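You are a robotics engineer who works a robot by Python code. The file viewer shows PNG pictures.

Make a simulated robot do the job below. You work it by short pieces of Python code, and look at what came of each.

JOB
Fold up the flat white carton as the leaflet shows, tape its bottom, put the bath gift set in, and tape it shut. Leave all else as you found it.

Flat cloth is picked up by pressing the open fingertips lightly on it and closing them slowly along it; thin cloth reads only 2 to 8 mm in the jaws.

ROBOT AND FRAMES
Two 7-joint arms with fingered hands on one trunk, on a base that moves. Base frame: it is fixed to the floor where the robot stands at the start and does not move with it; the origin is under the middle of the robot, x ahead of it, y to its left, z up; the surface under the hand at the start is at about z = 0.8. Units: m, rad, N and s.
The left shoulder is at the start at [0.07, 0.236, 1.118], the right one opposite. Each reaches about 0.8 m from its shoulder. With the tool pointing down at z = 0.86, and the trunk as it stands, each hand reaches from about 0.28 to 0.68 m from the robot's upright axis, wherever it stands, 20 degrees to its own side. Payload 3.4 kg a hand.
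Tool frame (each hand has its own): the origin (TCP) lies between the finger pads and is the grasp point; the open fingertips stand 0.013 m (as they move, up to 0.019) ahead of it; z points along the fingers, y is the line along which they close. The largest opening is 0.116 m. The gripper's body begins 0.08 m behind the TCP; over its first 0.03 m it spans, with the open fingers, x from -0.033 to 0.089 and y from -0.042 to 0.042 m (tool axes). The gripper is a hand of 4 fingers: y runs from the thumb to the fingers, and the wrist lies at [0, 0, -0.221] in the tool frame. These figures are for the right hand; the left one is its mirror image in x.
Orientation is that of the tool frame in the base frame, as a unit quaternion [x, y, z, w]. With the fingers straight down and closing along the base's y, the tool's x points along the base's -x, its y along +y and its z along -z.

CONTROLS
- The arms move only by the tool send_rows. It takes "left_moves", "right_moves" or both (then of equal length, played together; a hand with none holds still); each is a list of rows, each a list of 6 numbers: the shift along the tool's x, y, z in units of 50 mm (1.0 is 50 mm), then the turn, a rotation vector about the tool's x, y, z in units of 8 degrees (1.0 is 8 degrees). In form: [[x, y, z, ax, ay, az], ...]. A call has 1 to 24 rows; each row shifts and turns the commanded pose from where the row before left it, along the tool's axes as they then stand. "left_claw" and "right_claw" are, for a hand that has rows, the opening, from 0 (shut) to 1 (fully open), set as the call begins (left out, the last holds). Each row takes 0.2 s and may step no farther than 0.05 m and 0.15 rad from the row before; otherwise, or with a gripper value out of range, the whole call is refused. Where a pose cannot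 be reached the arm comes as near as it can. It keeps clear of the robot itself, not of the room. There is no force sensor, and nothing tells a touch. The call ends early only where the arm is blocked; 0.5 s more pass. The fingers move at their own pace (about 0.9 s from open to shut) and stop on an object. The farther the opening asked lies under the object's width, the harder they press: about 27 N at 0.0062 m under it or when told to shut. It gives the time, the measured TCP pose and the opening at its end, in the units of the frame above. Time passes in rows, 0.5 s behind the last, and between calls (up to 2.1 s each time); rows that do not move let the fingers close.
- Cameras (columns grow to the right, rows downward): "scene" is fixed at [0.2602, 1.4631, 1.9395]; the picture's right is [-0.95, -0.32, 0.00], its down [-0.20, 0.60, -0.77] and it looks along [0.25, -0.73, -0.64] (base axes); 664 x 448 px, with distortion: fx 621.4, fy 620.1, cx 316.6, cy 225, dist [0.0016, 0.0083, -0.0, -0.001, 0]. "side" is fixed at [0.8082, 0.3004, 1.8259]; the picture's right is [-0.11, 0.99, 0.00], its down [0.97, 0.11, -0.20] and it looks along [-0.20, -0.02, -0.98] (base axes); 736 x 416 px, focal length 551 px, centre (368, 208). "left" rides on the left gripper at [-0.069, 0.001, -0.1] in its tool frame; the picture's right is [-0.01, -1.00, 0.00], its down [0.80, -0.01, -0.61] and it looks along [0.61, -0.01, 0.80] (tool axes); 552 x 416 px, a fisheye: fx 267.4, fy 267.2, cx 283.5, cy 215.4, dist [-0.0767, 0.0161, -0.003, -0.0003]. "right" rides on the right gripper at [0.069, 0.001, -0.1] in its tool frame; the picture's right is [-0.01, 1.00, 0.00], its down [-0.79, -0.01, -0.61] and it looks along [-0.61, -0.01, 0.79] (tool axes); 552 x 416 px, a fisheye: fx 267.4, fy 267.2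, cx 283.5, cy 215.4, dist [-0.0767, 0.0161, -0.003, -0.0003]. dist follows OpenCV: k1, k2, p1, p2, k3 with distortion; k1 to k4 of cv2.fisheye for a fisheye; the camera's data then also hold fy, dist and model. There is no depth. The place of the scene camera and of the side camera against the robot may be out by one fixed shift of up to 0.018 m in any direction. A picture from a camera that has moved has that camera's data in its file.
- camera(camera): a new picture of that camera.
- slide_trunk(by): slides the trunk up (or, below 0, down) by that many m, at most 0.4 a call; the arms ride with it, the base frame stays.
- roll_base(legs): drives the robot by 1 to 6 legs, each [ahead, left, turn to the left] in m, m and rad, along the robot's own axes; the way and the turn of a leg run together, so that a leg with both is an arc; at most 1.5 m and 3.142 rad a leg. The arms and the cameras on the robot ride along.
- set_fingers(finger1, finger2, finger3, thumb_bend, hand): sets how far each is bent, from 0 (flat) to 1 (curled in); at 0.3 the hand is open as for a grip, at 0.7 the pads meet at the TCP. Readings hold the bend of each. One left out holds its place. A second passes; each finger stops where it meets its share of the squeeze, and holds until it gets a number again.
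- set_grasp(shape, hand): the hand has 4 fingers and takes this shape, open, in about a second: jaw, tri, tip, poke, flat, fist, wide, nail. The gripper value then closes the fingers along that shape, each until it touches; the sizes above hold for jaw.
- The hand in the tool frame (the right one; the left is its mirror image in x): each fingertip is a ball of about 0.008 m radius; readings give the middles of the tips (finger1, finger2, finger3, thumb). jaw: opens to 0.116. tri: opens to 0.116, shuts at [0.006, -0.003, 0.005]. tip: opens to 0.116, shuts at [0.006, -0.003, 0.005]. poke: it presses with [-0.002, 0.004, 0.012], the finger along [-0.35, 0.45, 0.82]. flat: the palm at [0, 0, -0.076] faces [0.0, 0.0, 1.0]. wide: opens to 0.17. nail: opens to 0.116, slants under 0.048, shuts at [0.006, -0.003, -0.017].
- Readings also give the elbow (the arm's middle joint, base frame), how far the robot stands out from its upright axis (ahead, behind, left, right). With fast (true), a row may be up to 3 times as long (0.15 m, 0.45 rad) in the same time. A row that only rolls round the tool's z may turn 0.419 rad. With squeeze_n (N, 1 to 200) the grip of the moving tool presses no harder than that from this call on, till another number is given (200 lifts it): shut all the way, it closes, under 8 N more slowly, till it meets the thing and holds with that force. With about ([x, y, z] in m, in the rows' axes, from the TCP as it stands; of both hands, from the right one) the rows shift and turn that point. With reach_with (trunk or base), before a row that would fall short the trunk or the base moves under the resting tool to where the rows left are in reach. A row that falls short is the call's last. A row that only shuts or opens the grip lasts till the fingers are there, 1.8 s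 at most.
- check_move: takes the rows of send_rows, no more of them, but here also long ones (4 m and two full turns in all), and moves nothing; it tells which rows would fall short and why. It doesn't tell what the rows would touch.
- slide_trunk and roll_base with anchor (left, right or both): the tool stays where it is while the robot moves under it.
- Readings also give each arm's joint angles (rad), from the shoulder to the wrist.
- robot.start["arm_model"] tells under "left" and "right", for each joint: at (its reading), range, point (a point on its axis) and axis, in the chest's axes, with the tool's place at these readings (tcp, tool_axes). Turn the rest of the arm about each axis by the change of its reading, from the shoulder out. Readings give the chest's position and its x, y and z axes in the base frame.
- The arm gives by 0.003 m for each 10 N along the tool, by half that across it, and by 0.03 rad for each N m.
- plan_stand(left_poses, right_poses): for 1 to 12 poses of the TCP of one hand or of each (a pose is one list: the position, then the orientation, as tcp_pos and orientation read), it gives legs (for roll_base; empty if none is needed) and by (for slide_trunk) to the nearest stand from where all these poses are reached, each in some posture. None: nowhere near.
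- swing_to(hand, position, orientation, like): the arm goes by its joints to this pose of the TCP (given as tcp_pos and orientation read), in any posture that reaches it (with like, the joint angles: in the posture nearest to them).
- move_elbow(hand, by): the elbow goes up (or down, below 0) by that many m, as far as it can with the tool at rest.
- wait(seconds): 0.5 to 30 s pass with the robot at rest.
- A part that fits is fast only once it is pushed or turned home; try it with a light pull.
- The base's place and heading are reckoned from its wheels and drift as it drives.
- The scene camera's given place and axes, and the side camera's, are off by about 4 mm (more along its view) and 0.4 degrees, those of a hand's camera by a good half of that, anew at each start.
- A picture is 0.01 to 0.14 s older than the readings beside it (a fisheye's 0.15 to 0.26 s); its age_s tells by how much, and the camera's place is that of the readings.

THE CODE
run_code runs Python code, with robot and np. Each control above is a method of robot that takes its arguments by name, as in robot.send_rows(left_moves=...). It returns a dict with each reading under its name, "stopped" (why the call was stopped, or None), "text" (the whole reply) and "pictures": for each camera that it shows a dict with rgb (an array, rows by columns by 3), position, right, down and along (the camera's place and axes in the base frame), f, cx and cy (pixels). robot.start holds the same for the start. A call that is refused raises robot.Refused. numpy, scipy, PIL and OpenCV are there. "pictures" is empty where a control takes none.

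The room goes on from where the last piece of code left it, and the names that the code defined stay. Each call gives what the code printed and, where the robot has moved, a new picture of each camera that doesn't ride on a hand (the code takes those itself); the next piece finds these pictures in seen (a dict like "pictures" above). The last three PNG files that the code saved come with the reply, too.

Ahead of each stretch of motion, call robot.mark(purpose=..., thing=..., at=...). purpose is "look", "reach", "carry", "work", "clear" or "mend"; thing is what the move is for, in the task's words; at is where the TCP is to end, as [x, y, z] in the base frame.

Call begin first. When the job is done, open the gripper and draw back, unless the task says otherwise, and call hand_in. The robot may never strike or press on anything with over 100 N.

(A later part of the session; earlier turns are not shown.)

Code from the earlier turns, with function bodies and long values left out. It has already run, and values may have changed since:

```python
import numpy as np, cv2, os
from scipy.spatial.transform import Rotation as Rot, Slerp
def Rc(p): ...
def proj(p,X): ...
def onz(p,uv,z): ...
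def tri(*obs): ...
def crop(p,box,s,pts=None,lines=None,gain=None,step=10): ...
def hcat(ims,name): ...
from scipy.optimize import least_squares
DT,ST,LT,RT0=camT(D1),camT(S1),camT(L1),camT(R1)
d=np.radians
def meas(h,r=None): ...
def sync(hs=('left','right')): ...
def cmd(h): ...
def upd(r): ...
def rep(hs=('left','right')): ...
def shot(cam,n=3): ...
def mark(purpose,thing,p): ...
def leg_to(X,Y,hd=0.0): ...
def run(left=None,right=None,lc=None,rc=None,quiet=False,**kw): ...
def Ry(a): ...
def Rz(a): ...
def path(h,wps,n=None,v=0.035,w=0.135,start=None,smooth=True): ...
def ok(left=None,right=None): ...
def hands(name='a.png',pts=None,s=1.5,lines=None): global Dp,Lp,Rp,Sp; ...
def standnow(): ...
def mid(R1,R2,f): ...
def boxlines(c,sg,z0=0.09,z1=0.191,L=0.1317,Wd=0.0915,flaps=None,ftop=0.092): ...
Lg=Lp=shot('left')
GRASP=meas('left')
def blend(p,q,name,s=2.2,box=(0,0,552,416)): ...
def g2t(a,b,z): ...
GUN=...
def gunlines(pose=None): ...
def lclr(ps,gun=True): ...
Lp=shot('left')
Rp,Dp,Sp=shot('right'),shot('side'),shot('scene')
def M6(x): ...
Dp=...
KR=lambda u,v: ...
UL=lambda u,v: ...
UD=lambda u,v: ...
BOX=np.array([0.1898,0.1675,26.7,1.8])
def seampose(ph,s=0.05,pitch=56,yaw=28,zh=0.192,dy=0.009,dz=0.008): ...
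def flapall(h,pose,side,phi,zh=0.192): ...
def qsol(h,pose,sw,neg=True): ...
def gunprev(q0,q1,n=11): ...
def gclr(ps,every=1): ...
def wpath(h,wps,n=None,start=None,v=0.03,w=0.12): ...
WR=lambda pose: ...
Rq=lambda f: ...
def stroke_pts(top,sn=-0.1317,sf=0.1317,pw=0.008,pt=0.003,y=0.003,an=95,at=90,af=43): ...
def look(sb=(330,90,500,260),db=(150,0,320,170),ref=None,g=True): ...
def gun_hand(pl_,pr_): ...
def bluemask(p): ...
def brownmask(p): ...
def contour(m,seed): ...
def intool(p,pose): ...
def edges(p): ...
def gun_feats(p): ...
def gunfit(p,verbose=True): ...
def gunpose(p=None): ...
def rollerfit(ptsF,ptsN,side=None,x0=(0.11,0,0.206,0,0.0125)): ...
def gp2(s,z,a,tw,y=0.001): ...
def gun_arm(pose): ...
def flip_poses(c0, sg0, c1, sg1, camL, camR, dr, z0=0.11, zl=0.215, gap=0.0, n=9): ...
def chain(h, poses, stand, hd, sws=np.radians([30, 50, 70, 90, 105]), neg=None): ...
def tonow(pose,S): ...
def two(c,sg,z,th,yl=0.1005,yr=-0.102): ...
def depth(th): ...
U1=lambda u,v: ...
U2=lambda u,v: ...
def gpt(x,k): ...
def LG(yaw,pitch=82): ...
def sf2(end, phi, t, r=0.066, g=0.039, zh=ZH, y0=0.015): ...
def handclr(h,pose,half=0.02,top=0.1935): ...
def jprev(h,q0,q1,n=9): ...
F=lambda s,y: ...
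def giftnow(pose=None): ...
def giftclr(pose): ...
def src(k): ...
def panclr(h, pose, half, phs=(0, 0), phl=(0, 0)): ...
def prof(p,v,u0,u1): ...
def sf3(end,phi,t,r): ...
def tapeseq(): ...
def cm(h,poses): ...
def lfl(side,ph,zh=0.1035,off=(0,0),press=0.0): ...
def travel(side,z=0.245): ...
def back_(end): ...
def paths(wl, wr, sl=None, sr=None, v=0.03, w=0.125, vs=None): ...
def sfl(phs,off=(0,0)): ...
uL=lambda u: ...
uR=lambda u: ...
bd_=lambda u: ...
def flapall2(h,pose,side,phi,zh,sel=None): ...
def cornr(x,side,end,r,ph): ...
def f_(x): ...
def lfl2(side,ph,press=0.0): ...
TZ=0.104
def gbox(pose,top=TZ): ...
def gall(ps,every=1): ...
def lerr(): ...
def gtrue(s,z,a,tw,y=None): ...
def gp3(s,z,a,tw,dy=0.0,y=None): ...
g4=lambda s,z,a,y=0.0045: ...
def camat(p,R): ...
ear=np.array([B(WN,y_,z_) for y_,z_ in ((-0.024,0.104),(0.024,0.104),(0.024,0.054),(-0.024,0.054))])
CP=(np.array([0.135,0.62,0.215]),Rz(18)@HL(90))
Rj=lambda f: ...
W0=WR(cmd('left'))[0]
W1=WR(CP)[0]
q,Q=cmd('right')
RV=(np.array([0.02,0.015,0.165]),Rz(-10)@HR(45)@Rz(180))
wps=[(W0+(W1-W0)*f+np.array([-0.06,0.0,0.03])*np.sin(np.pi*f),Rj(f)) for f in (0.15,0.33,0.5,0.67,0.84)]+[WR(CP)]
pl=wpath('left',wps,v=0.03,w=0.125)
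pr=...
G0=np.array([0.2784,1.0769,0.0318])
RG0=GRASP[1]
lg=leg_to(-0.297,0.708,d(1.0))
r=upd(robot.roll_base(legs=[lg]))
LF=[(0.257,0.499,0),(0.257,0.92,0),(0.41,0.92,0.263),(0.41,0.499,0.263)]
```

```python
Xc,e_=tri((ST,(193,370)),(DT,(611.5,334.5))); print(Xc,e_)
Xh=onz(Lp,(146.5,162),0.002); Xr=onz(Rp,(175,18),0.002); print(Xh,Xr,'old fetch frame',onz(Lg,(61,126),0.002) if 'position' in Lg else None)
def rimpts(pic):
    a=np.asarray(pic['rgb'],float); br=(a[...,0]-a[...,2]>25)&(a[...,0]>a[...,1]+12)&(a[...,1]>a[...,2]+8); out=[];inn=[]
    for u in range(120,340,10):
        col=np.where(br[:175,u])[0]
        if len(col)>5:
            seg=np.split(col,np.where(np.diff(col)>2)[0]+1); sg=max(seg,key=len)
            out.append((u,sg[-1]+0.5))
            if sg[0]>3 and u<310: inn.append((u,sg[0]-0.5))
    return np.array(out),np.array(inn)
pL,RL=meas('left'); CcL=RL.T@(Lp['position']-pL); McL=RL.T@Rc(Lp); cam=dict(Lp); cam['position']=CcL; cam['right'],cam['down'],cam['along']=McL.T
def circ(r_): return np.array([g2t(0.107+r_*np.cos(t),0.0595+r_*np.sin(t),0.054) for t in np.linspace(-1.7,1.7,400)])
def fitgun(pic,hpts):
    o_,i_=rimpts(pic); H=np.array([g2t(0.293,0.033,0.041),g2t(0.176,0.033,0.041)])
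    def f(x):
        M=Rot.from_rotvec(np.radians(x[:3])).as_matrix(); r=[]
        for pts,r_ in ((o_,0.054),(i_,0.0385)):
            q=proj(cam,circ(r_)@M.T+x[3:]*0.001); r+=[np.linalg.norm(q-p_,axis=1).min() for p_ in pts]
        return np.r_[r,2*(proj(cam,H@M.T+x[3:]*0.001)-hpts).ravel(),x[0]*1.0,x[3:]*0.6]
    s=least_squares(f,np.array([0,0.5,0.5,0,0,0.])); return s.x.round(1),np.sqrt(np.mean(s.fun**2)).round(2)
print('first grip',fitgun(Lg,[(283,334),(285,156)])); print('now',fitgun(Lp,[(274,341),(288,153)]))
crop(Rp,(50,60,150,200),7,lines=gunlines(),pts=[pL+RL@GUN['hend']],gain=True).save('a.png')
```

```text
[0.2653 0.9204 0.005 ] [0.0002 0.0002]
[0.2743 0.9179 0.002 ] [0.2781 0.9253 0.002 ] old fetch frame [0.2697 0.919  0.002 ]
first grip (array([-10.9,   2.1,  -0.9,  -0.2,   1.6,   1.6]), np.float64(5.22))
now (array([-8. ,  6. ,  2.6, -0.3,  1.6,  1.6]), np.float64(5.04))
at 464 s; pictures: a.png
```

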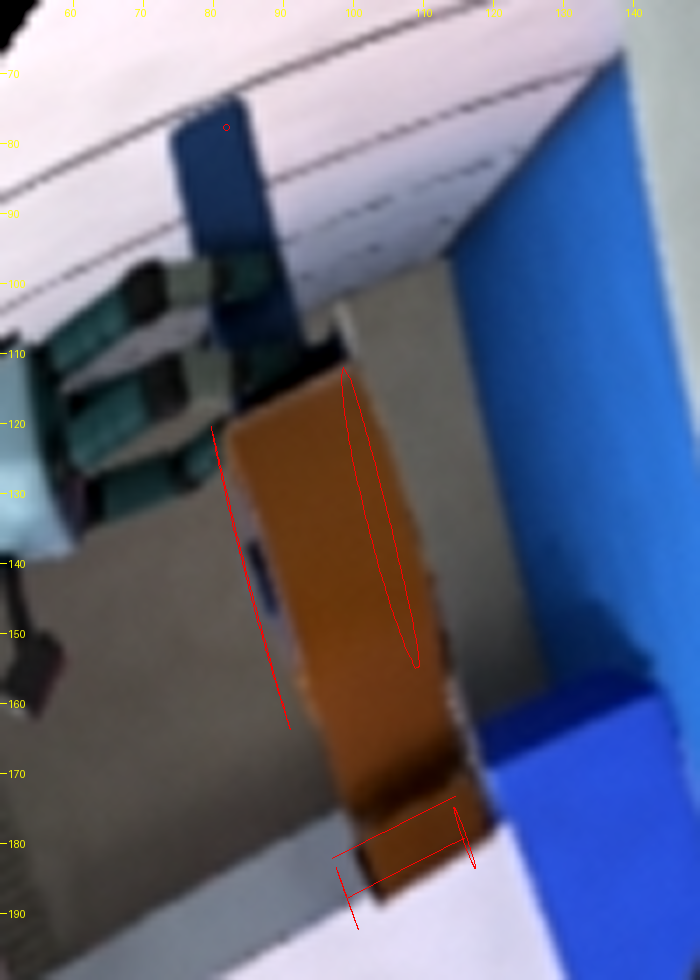

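```python
GT=G0+[0.0046,-0.001,0.0022]; RGT=RG0@Ry(-2.8)@Rz(-2.5)
print((RGT@GUN['rol']).round(4),(RG0@GUN['rol']).round(4))
pl=path('left',[(np.array([0.235,1.078,0.14]),mid(cmd('left')[1],RGT,0.7)),(GT+[-0.002,0,0.04],RGT),(GT+[0,0,0.01],RGT)],v=0.03)
pl=pl+[(GT+[0,0,z_],RGT) for z_ in (0.005,0.0015,0)]
print(len(pl),lclr(pl).min(1))
if ok(pl):
    run(pl,[cmd('right')],rc=0.6); print(lerr())
    hands('a.png'); blend(Lp,Lg,'b.png',1.5)
    z_=dict(Sp); blend(Sp,ST,'c.png',3.5,box=(70,330,260,448))
```

```text
[-0.1981 -0.0215  0.0069] [-0.1989 -0.0129 -0.0028]
14 [0.062 0.003]
left tcp [0.283  1.0781 0.0336] err mm [ 0.   2.2 -0.4] rot deg [-0.2  0.1  0.1] gap 0.0189 q [ 1.44  0.56 -1.92  0.7   1.84 -1.26 -1.2 ] elbow [0.   1.08 0.36]
right tcp [0.0296 0.4788 0.1667] err mm [-0.2  1.7  1.4] rot deg [ 0. -0. -0.] gap 0.069 q [ 0.65  1.93 -1.08  2.34 -0.72  0.75 -1.44] elbow [-0.25  0.21  0.46]
t 467.4 stopped None base [-0.298  0.711] chest z 0.398
(array([ 1.2,  1.8, -0.4]), array([-0.09,  0.22,  0.15]))
at 467 s; pictures: scene, side, a.png, b.png, c.png
```

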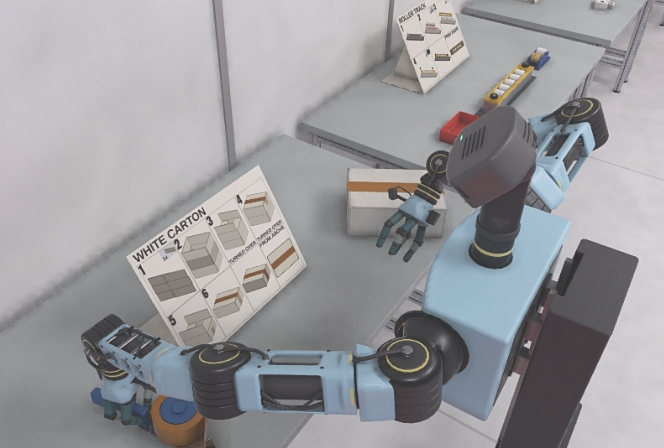

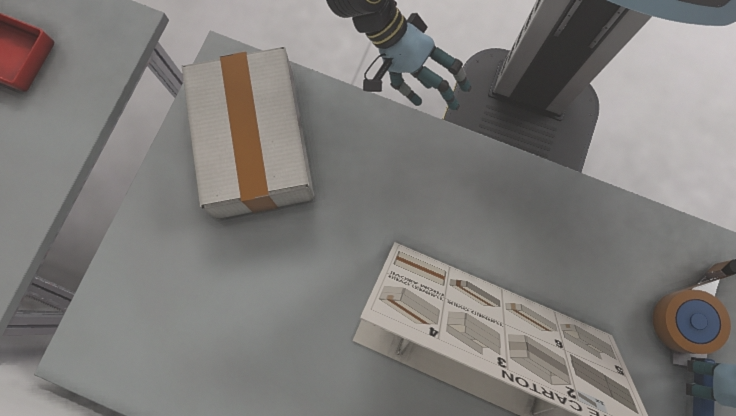

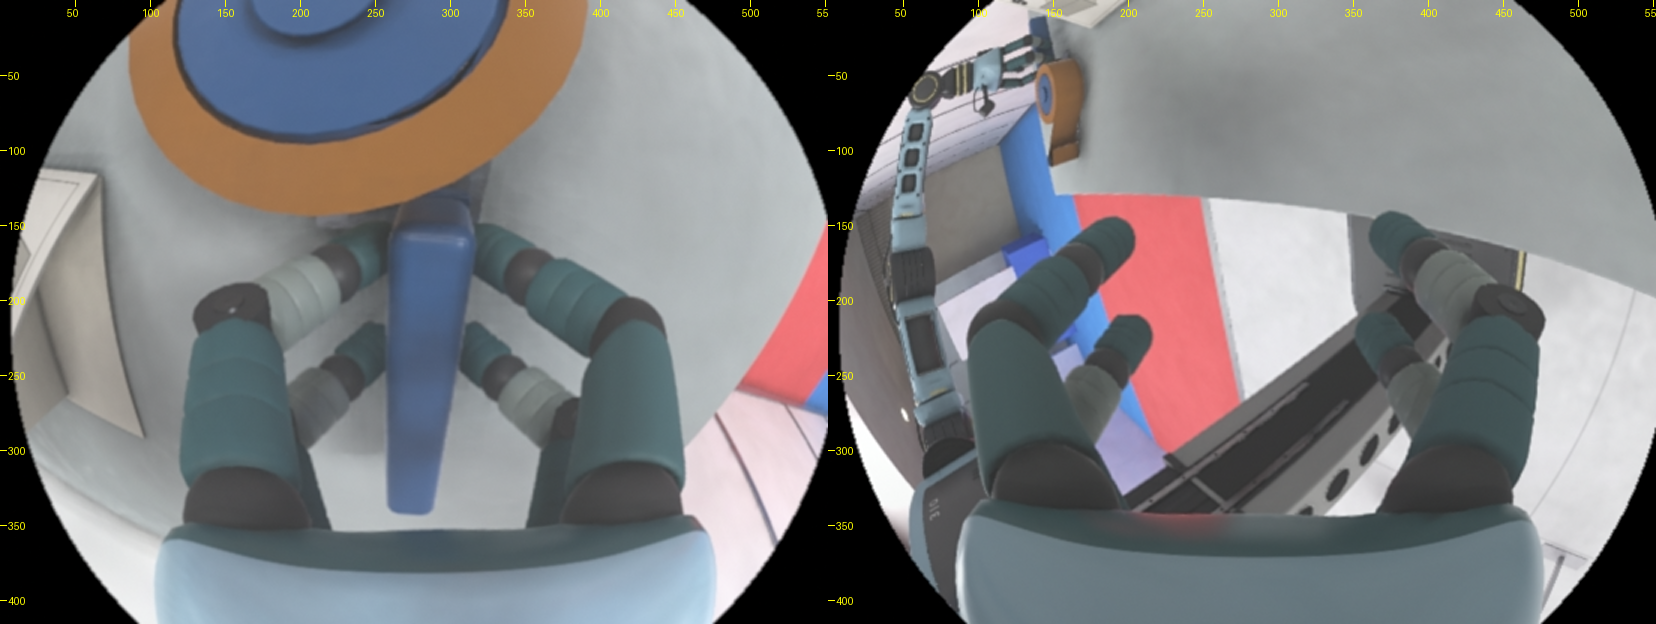

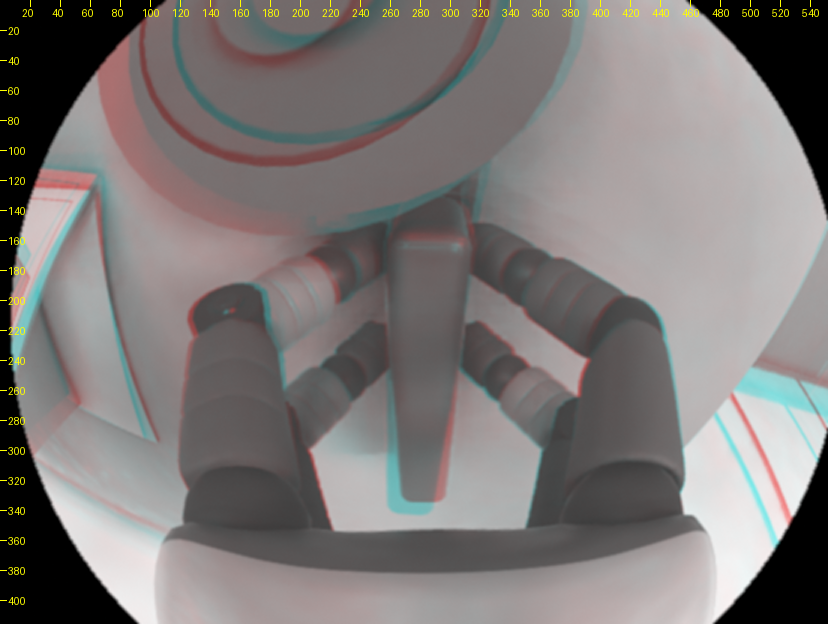

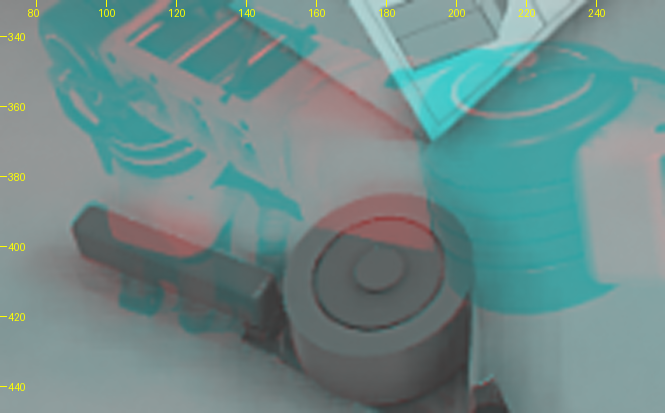

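```python
p,R=cmd('left'); p=p-[0,0,0.0018]
run([(p,R)],quiet=True)
PB=(np.array([0.17,1.07,0.19]),RG0)
mark('clear','tape dispenser',PB[0]); run([(p,R)],lc=0.5,quiet=True)
pl=path('left',[(p+[0,0,0.045],R),(p+[-0.015,0,0.095],R),PB],v=0.03); print(lclr(pl,gun=False).min(1))
if ok(pl): run(pl)
r=upd(robot.wait(seconds=2)); rep()
hands('a.png'); Sf=shot('scene',6); Df=shot('side',6)
blend(Sf,ST,'b.png',2.2,box=(0,0,664,448)); blend(Df,DT,'c.png',2.0,box=(0,0,736,416))
```

```text
[0.089 0.025]
left tcp [0.1702 1.072  0.191 ] err mm [0.2 2.  1. ] rot deg [-0.1 -0.1  0. ] gap 0.0576 q [ 1.92  1.16 -1.93  1.71  1.7  -1.51 -0.84] elbow [-0.11  1.19  0.43]
t 472.5 stopped None base [-0.298  0.711] chest z 0.39
left tcp [0.1702 1.072  0.191 ] err mm [0.2 2.  1. ] rot deg [-0.1 -0.1  0. ] gap 0.0576 q [ 1.92  1.16 -1.93  1.71  1.7  -1.51 -0.84] elbow [-0.11  1.19  0.43]
right tcp [0.0293 0.4788 0.1668] err mm [-0.5  1.7  1.5] rot deg [ 0. -0. -0.] gap 0.069 q [ 0.65  1.94 -1.05  2.34 -0.71  0.76 -1.44] elbow [-0.25  0.21  0.46]
t 474.5 stopped None base [-0.298  0.711] chest z 0.39
at 474 s; pictures: scene, side, a.png, b.png, c.png
```

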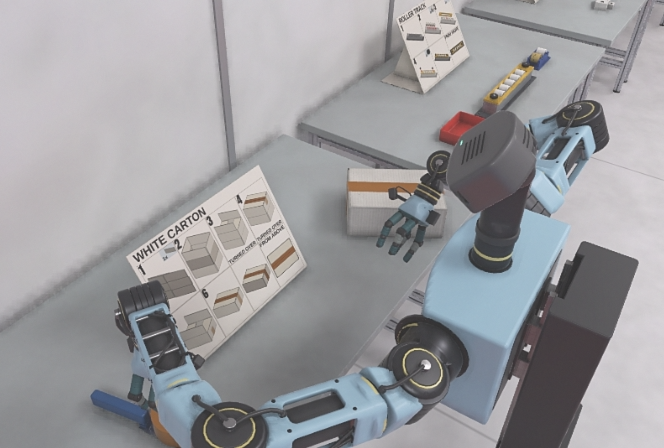

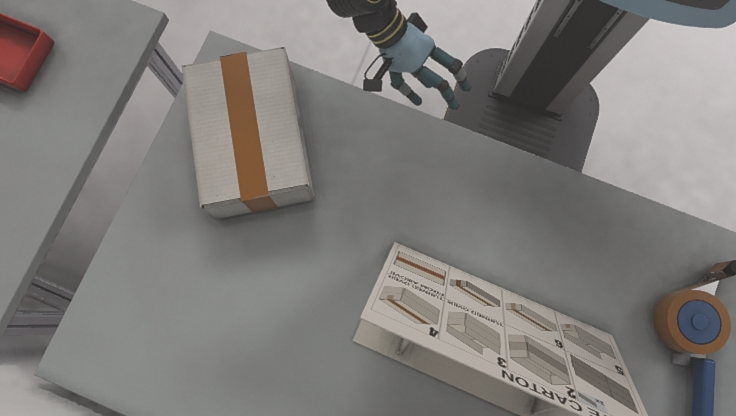

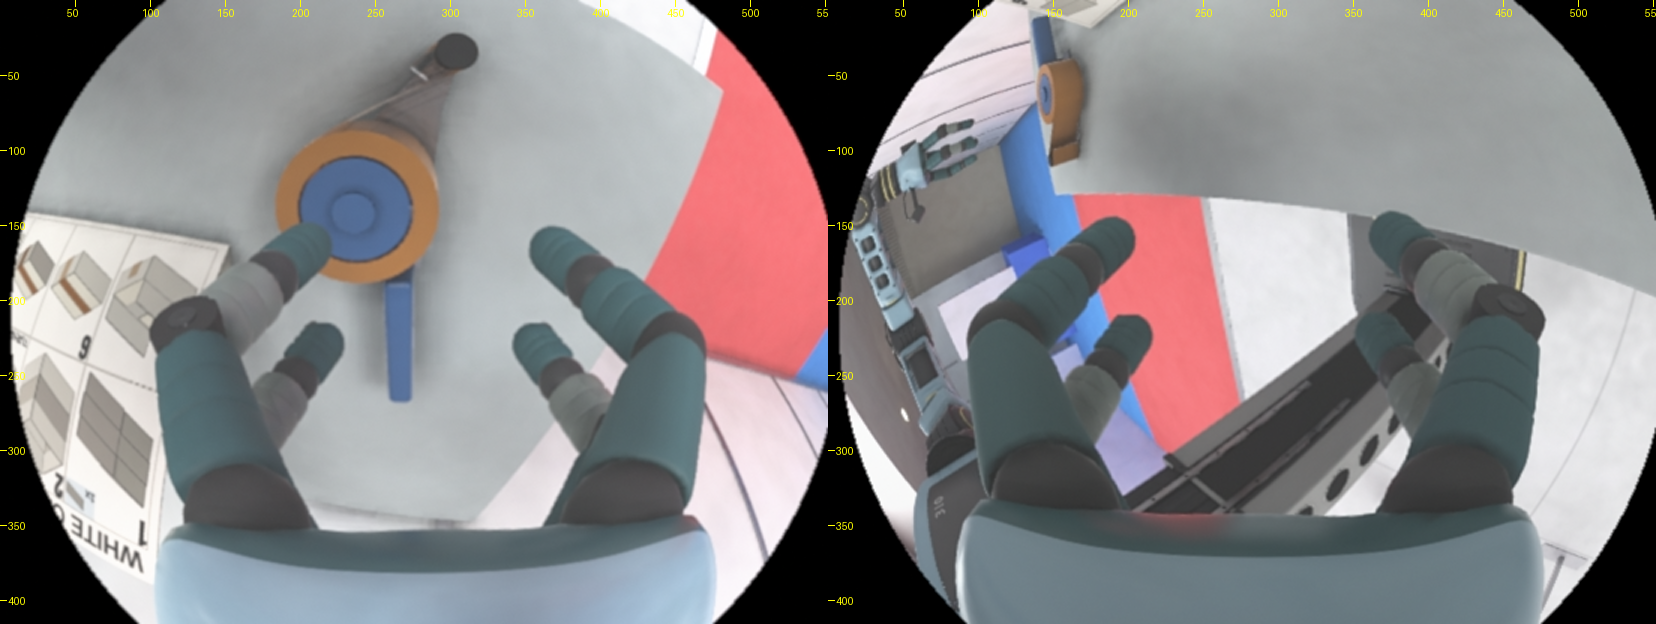

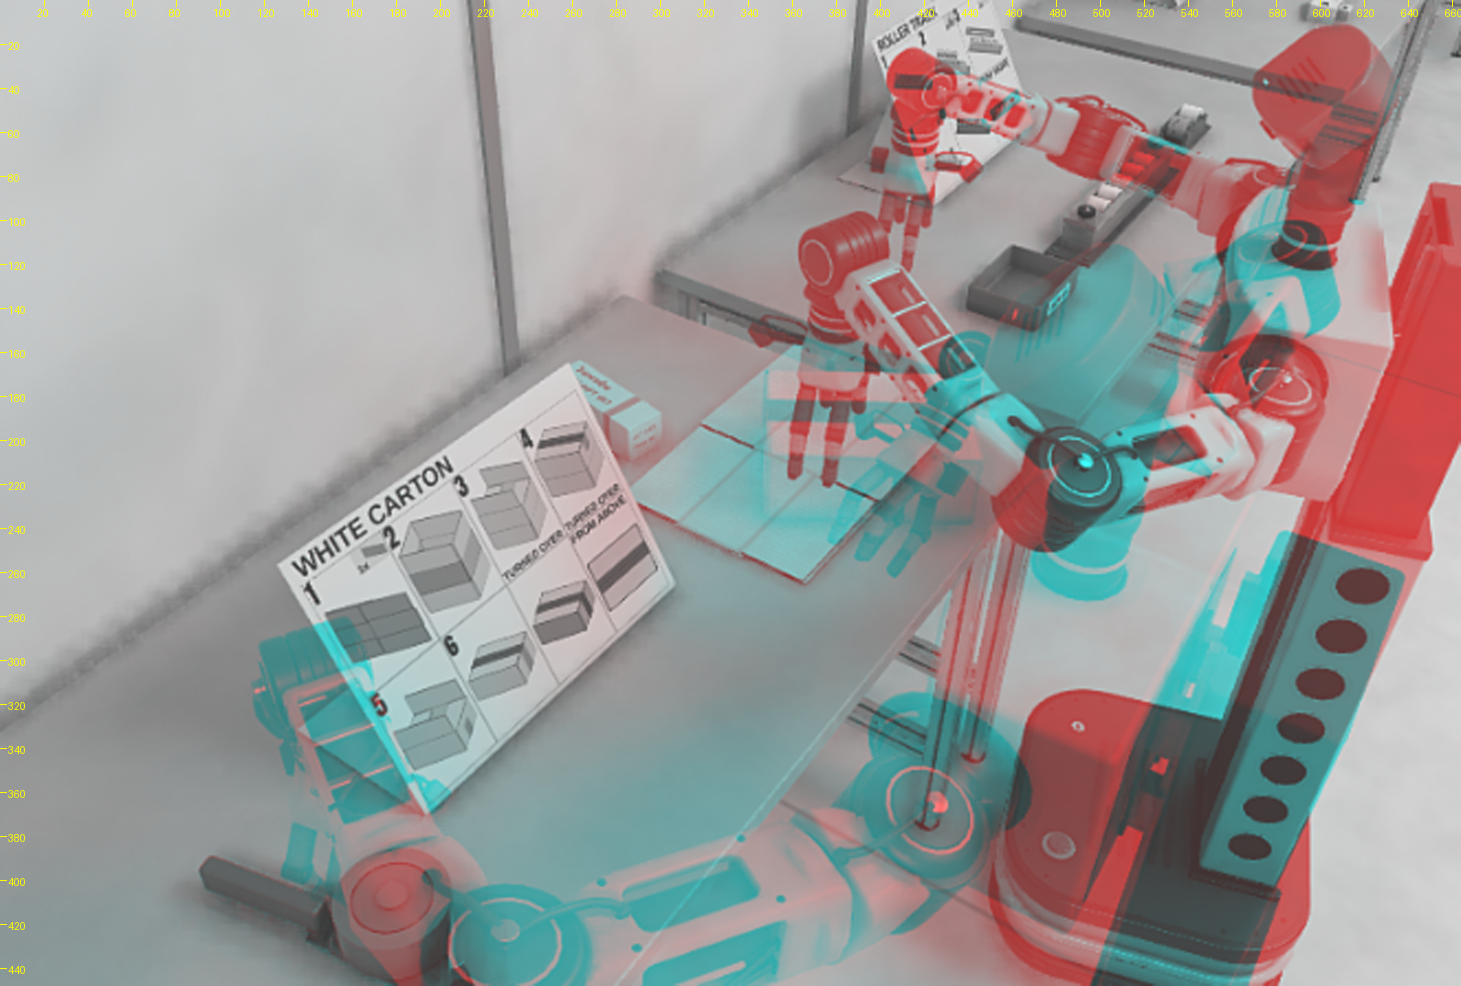

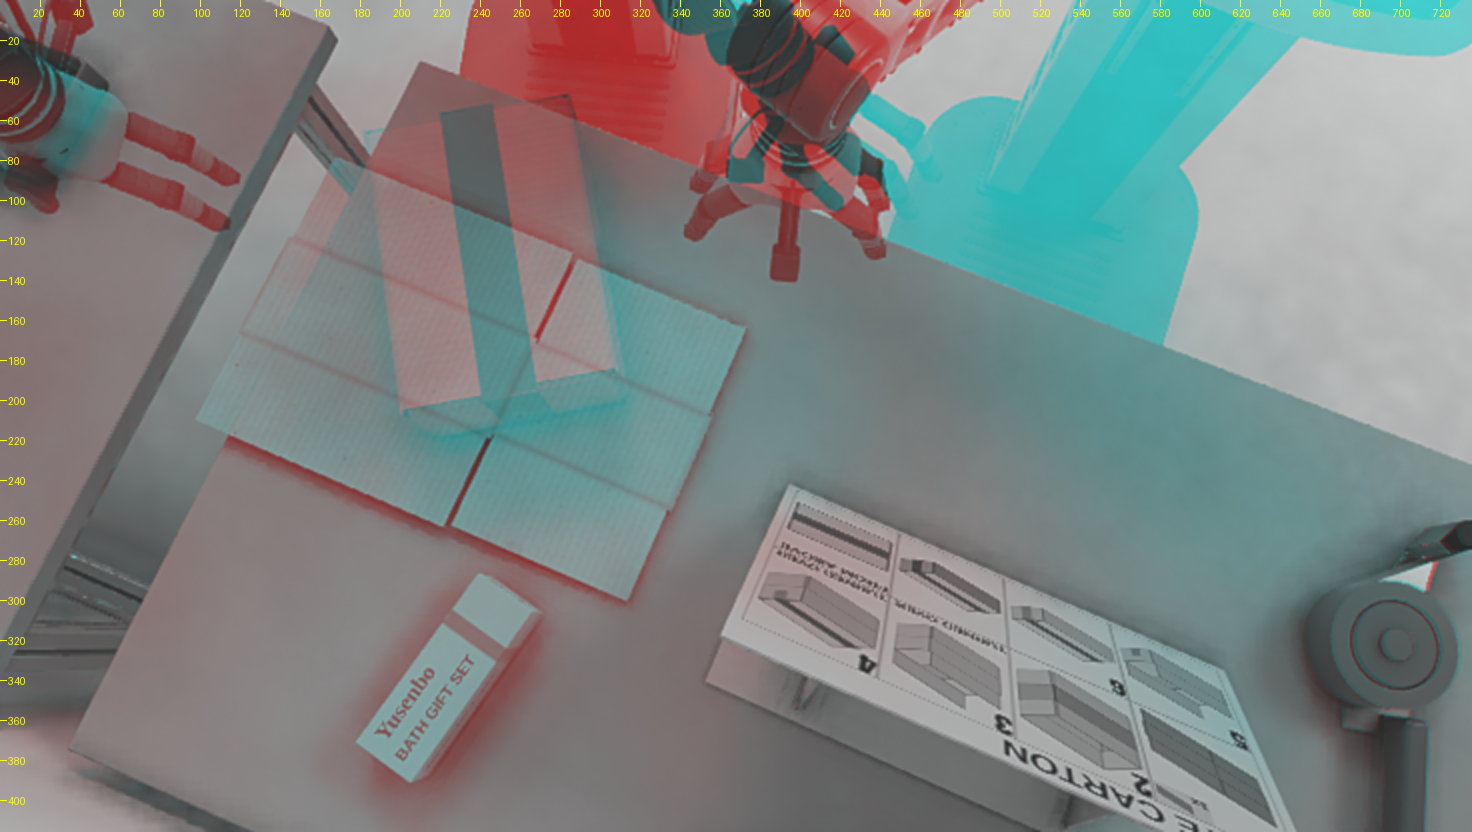

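Request:
hand_in()

```text
Handed in.
```

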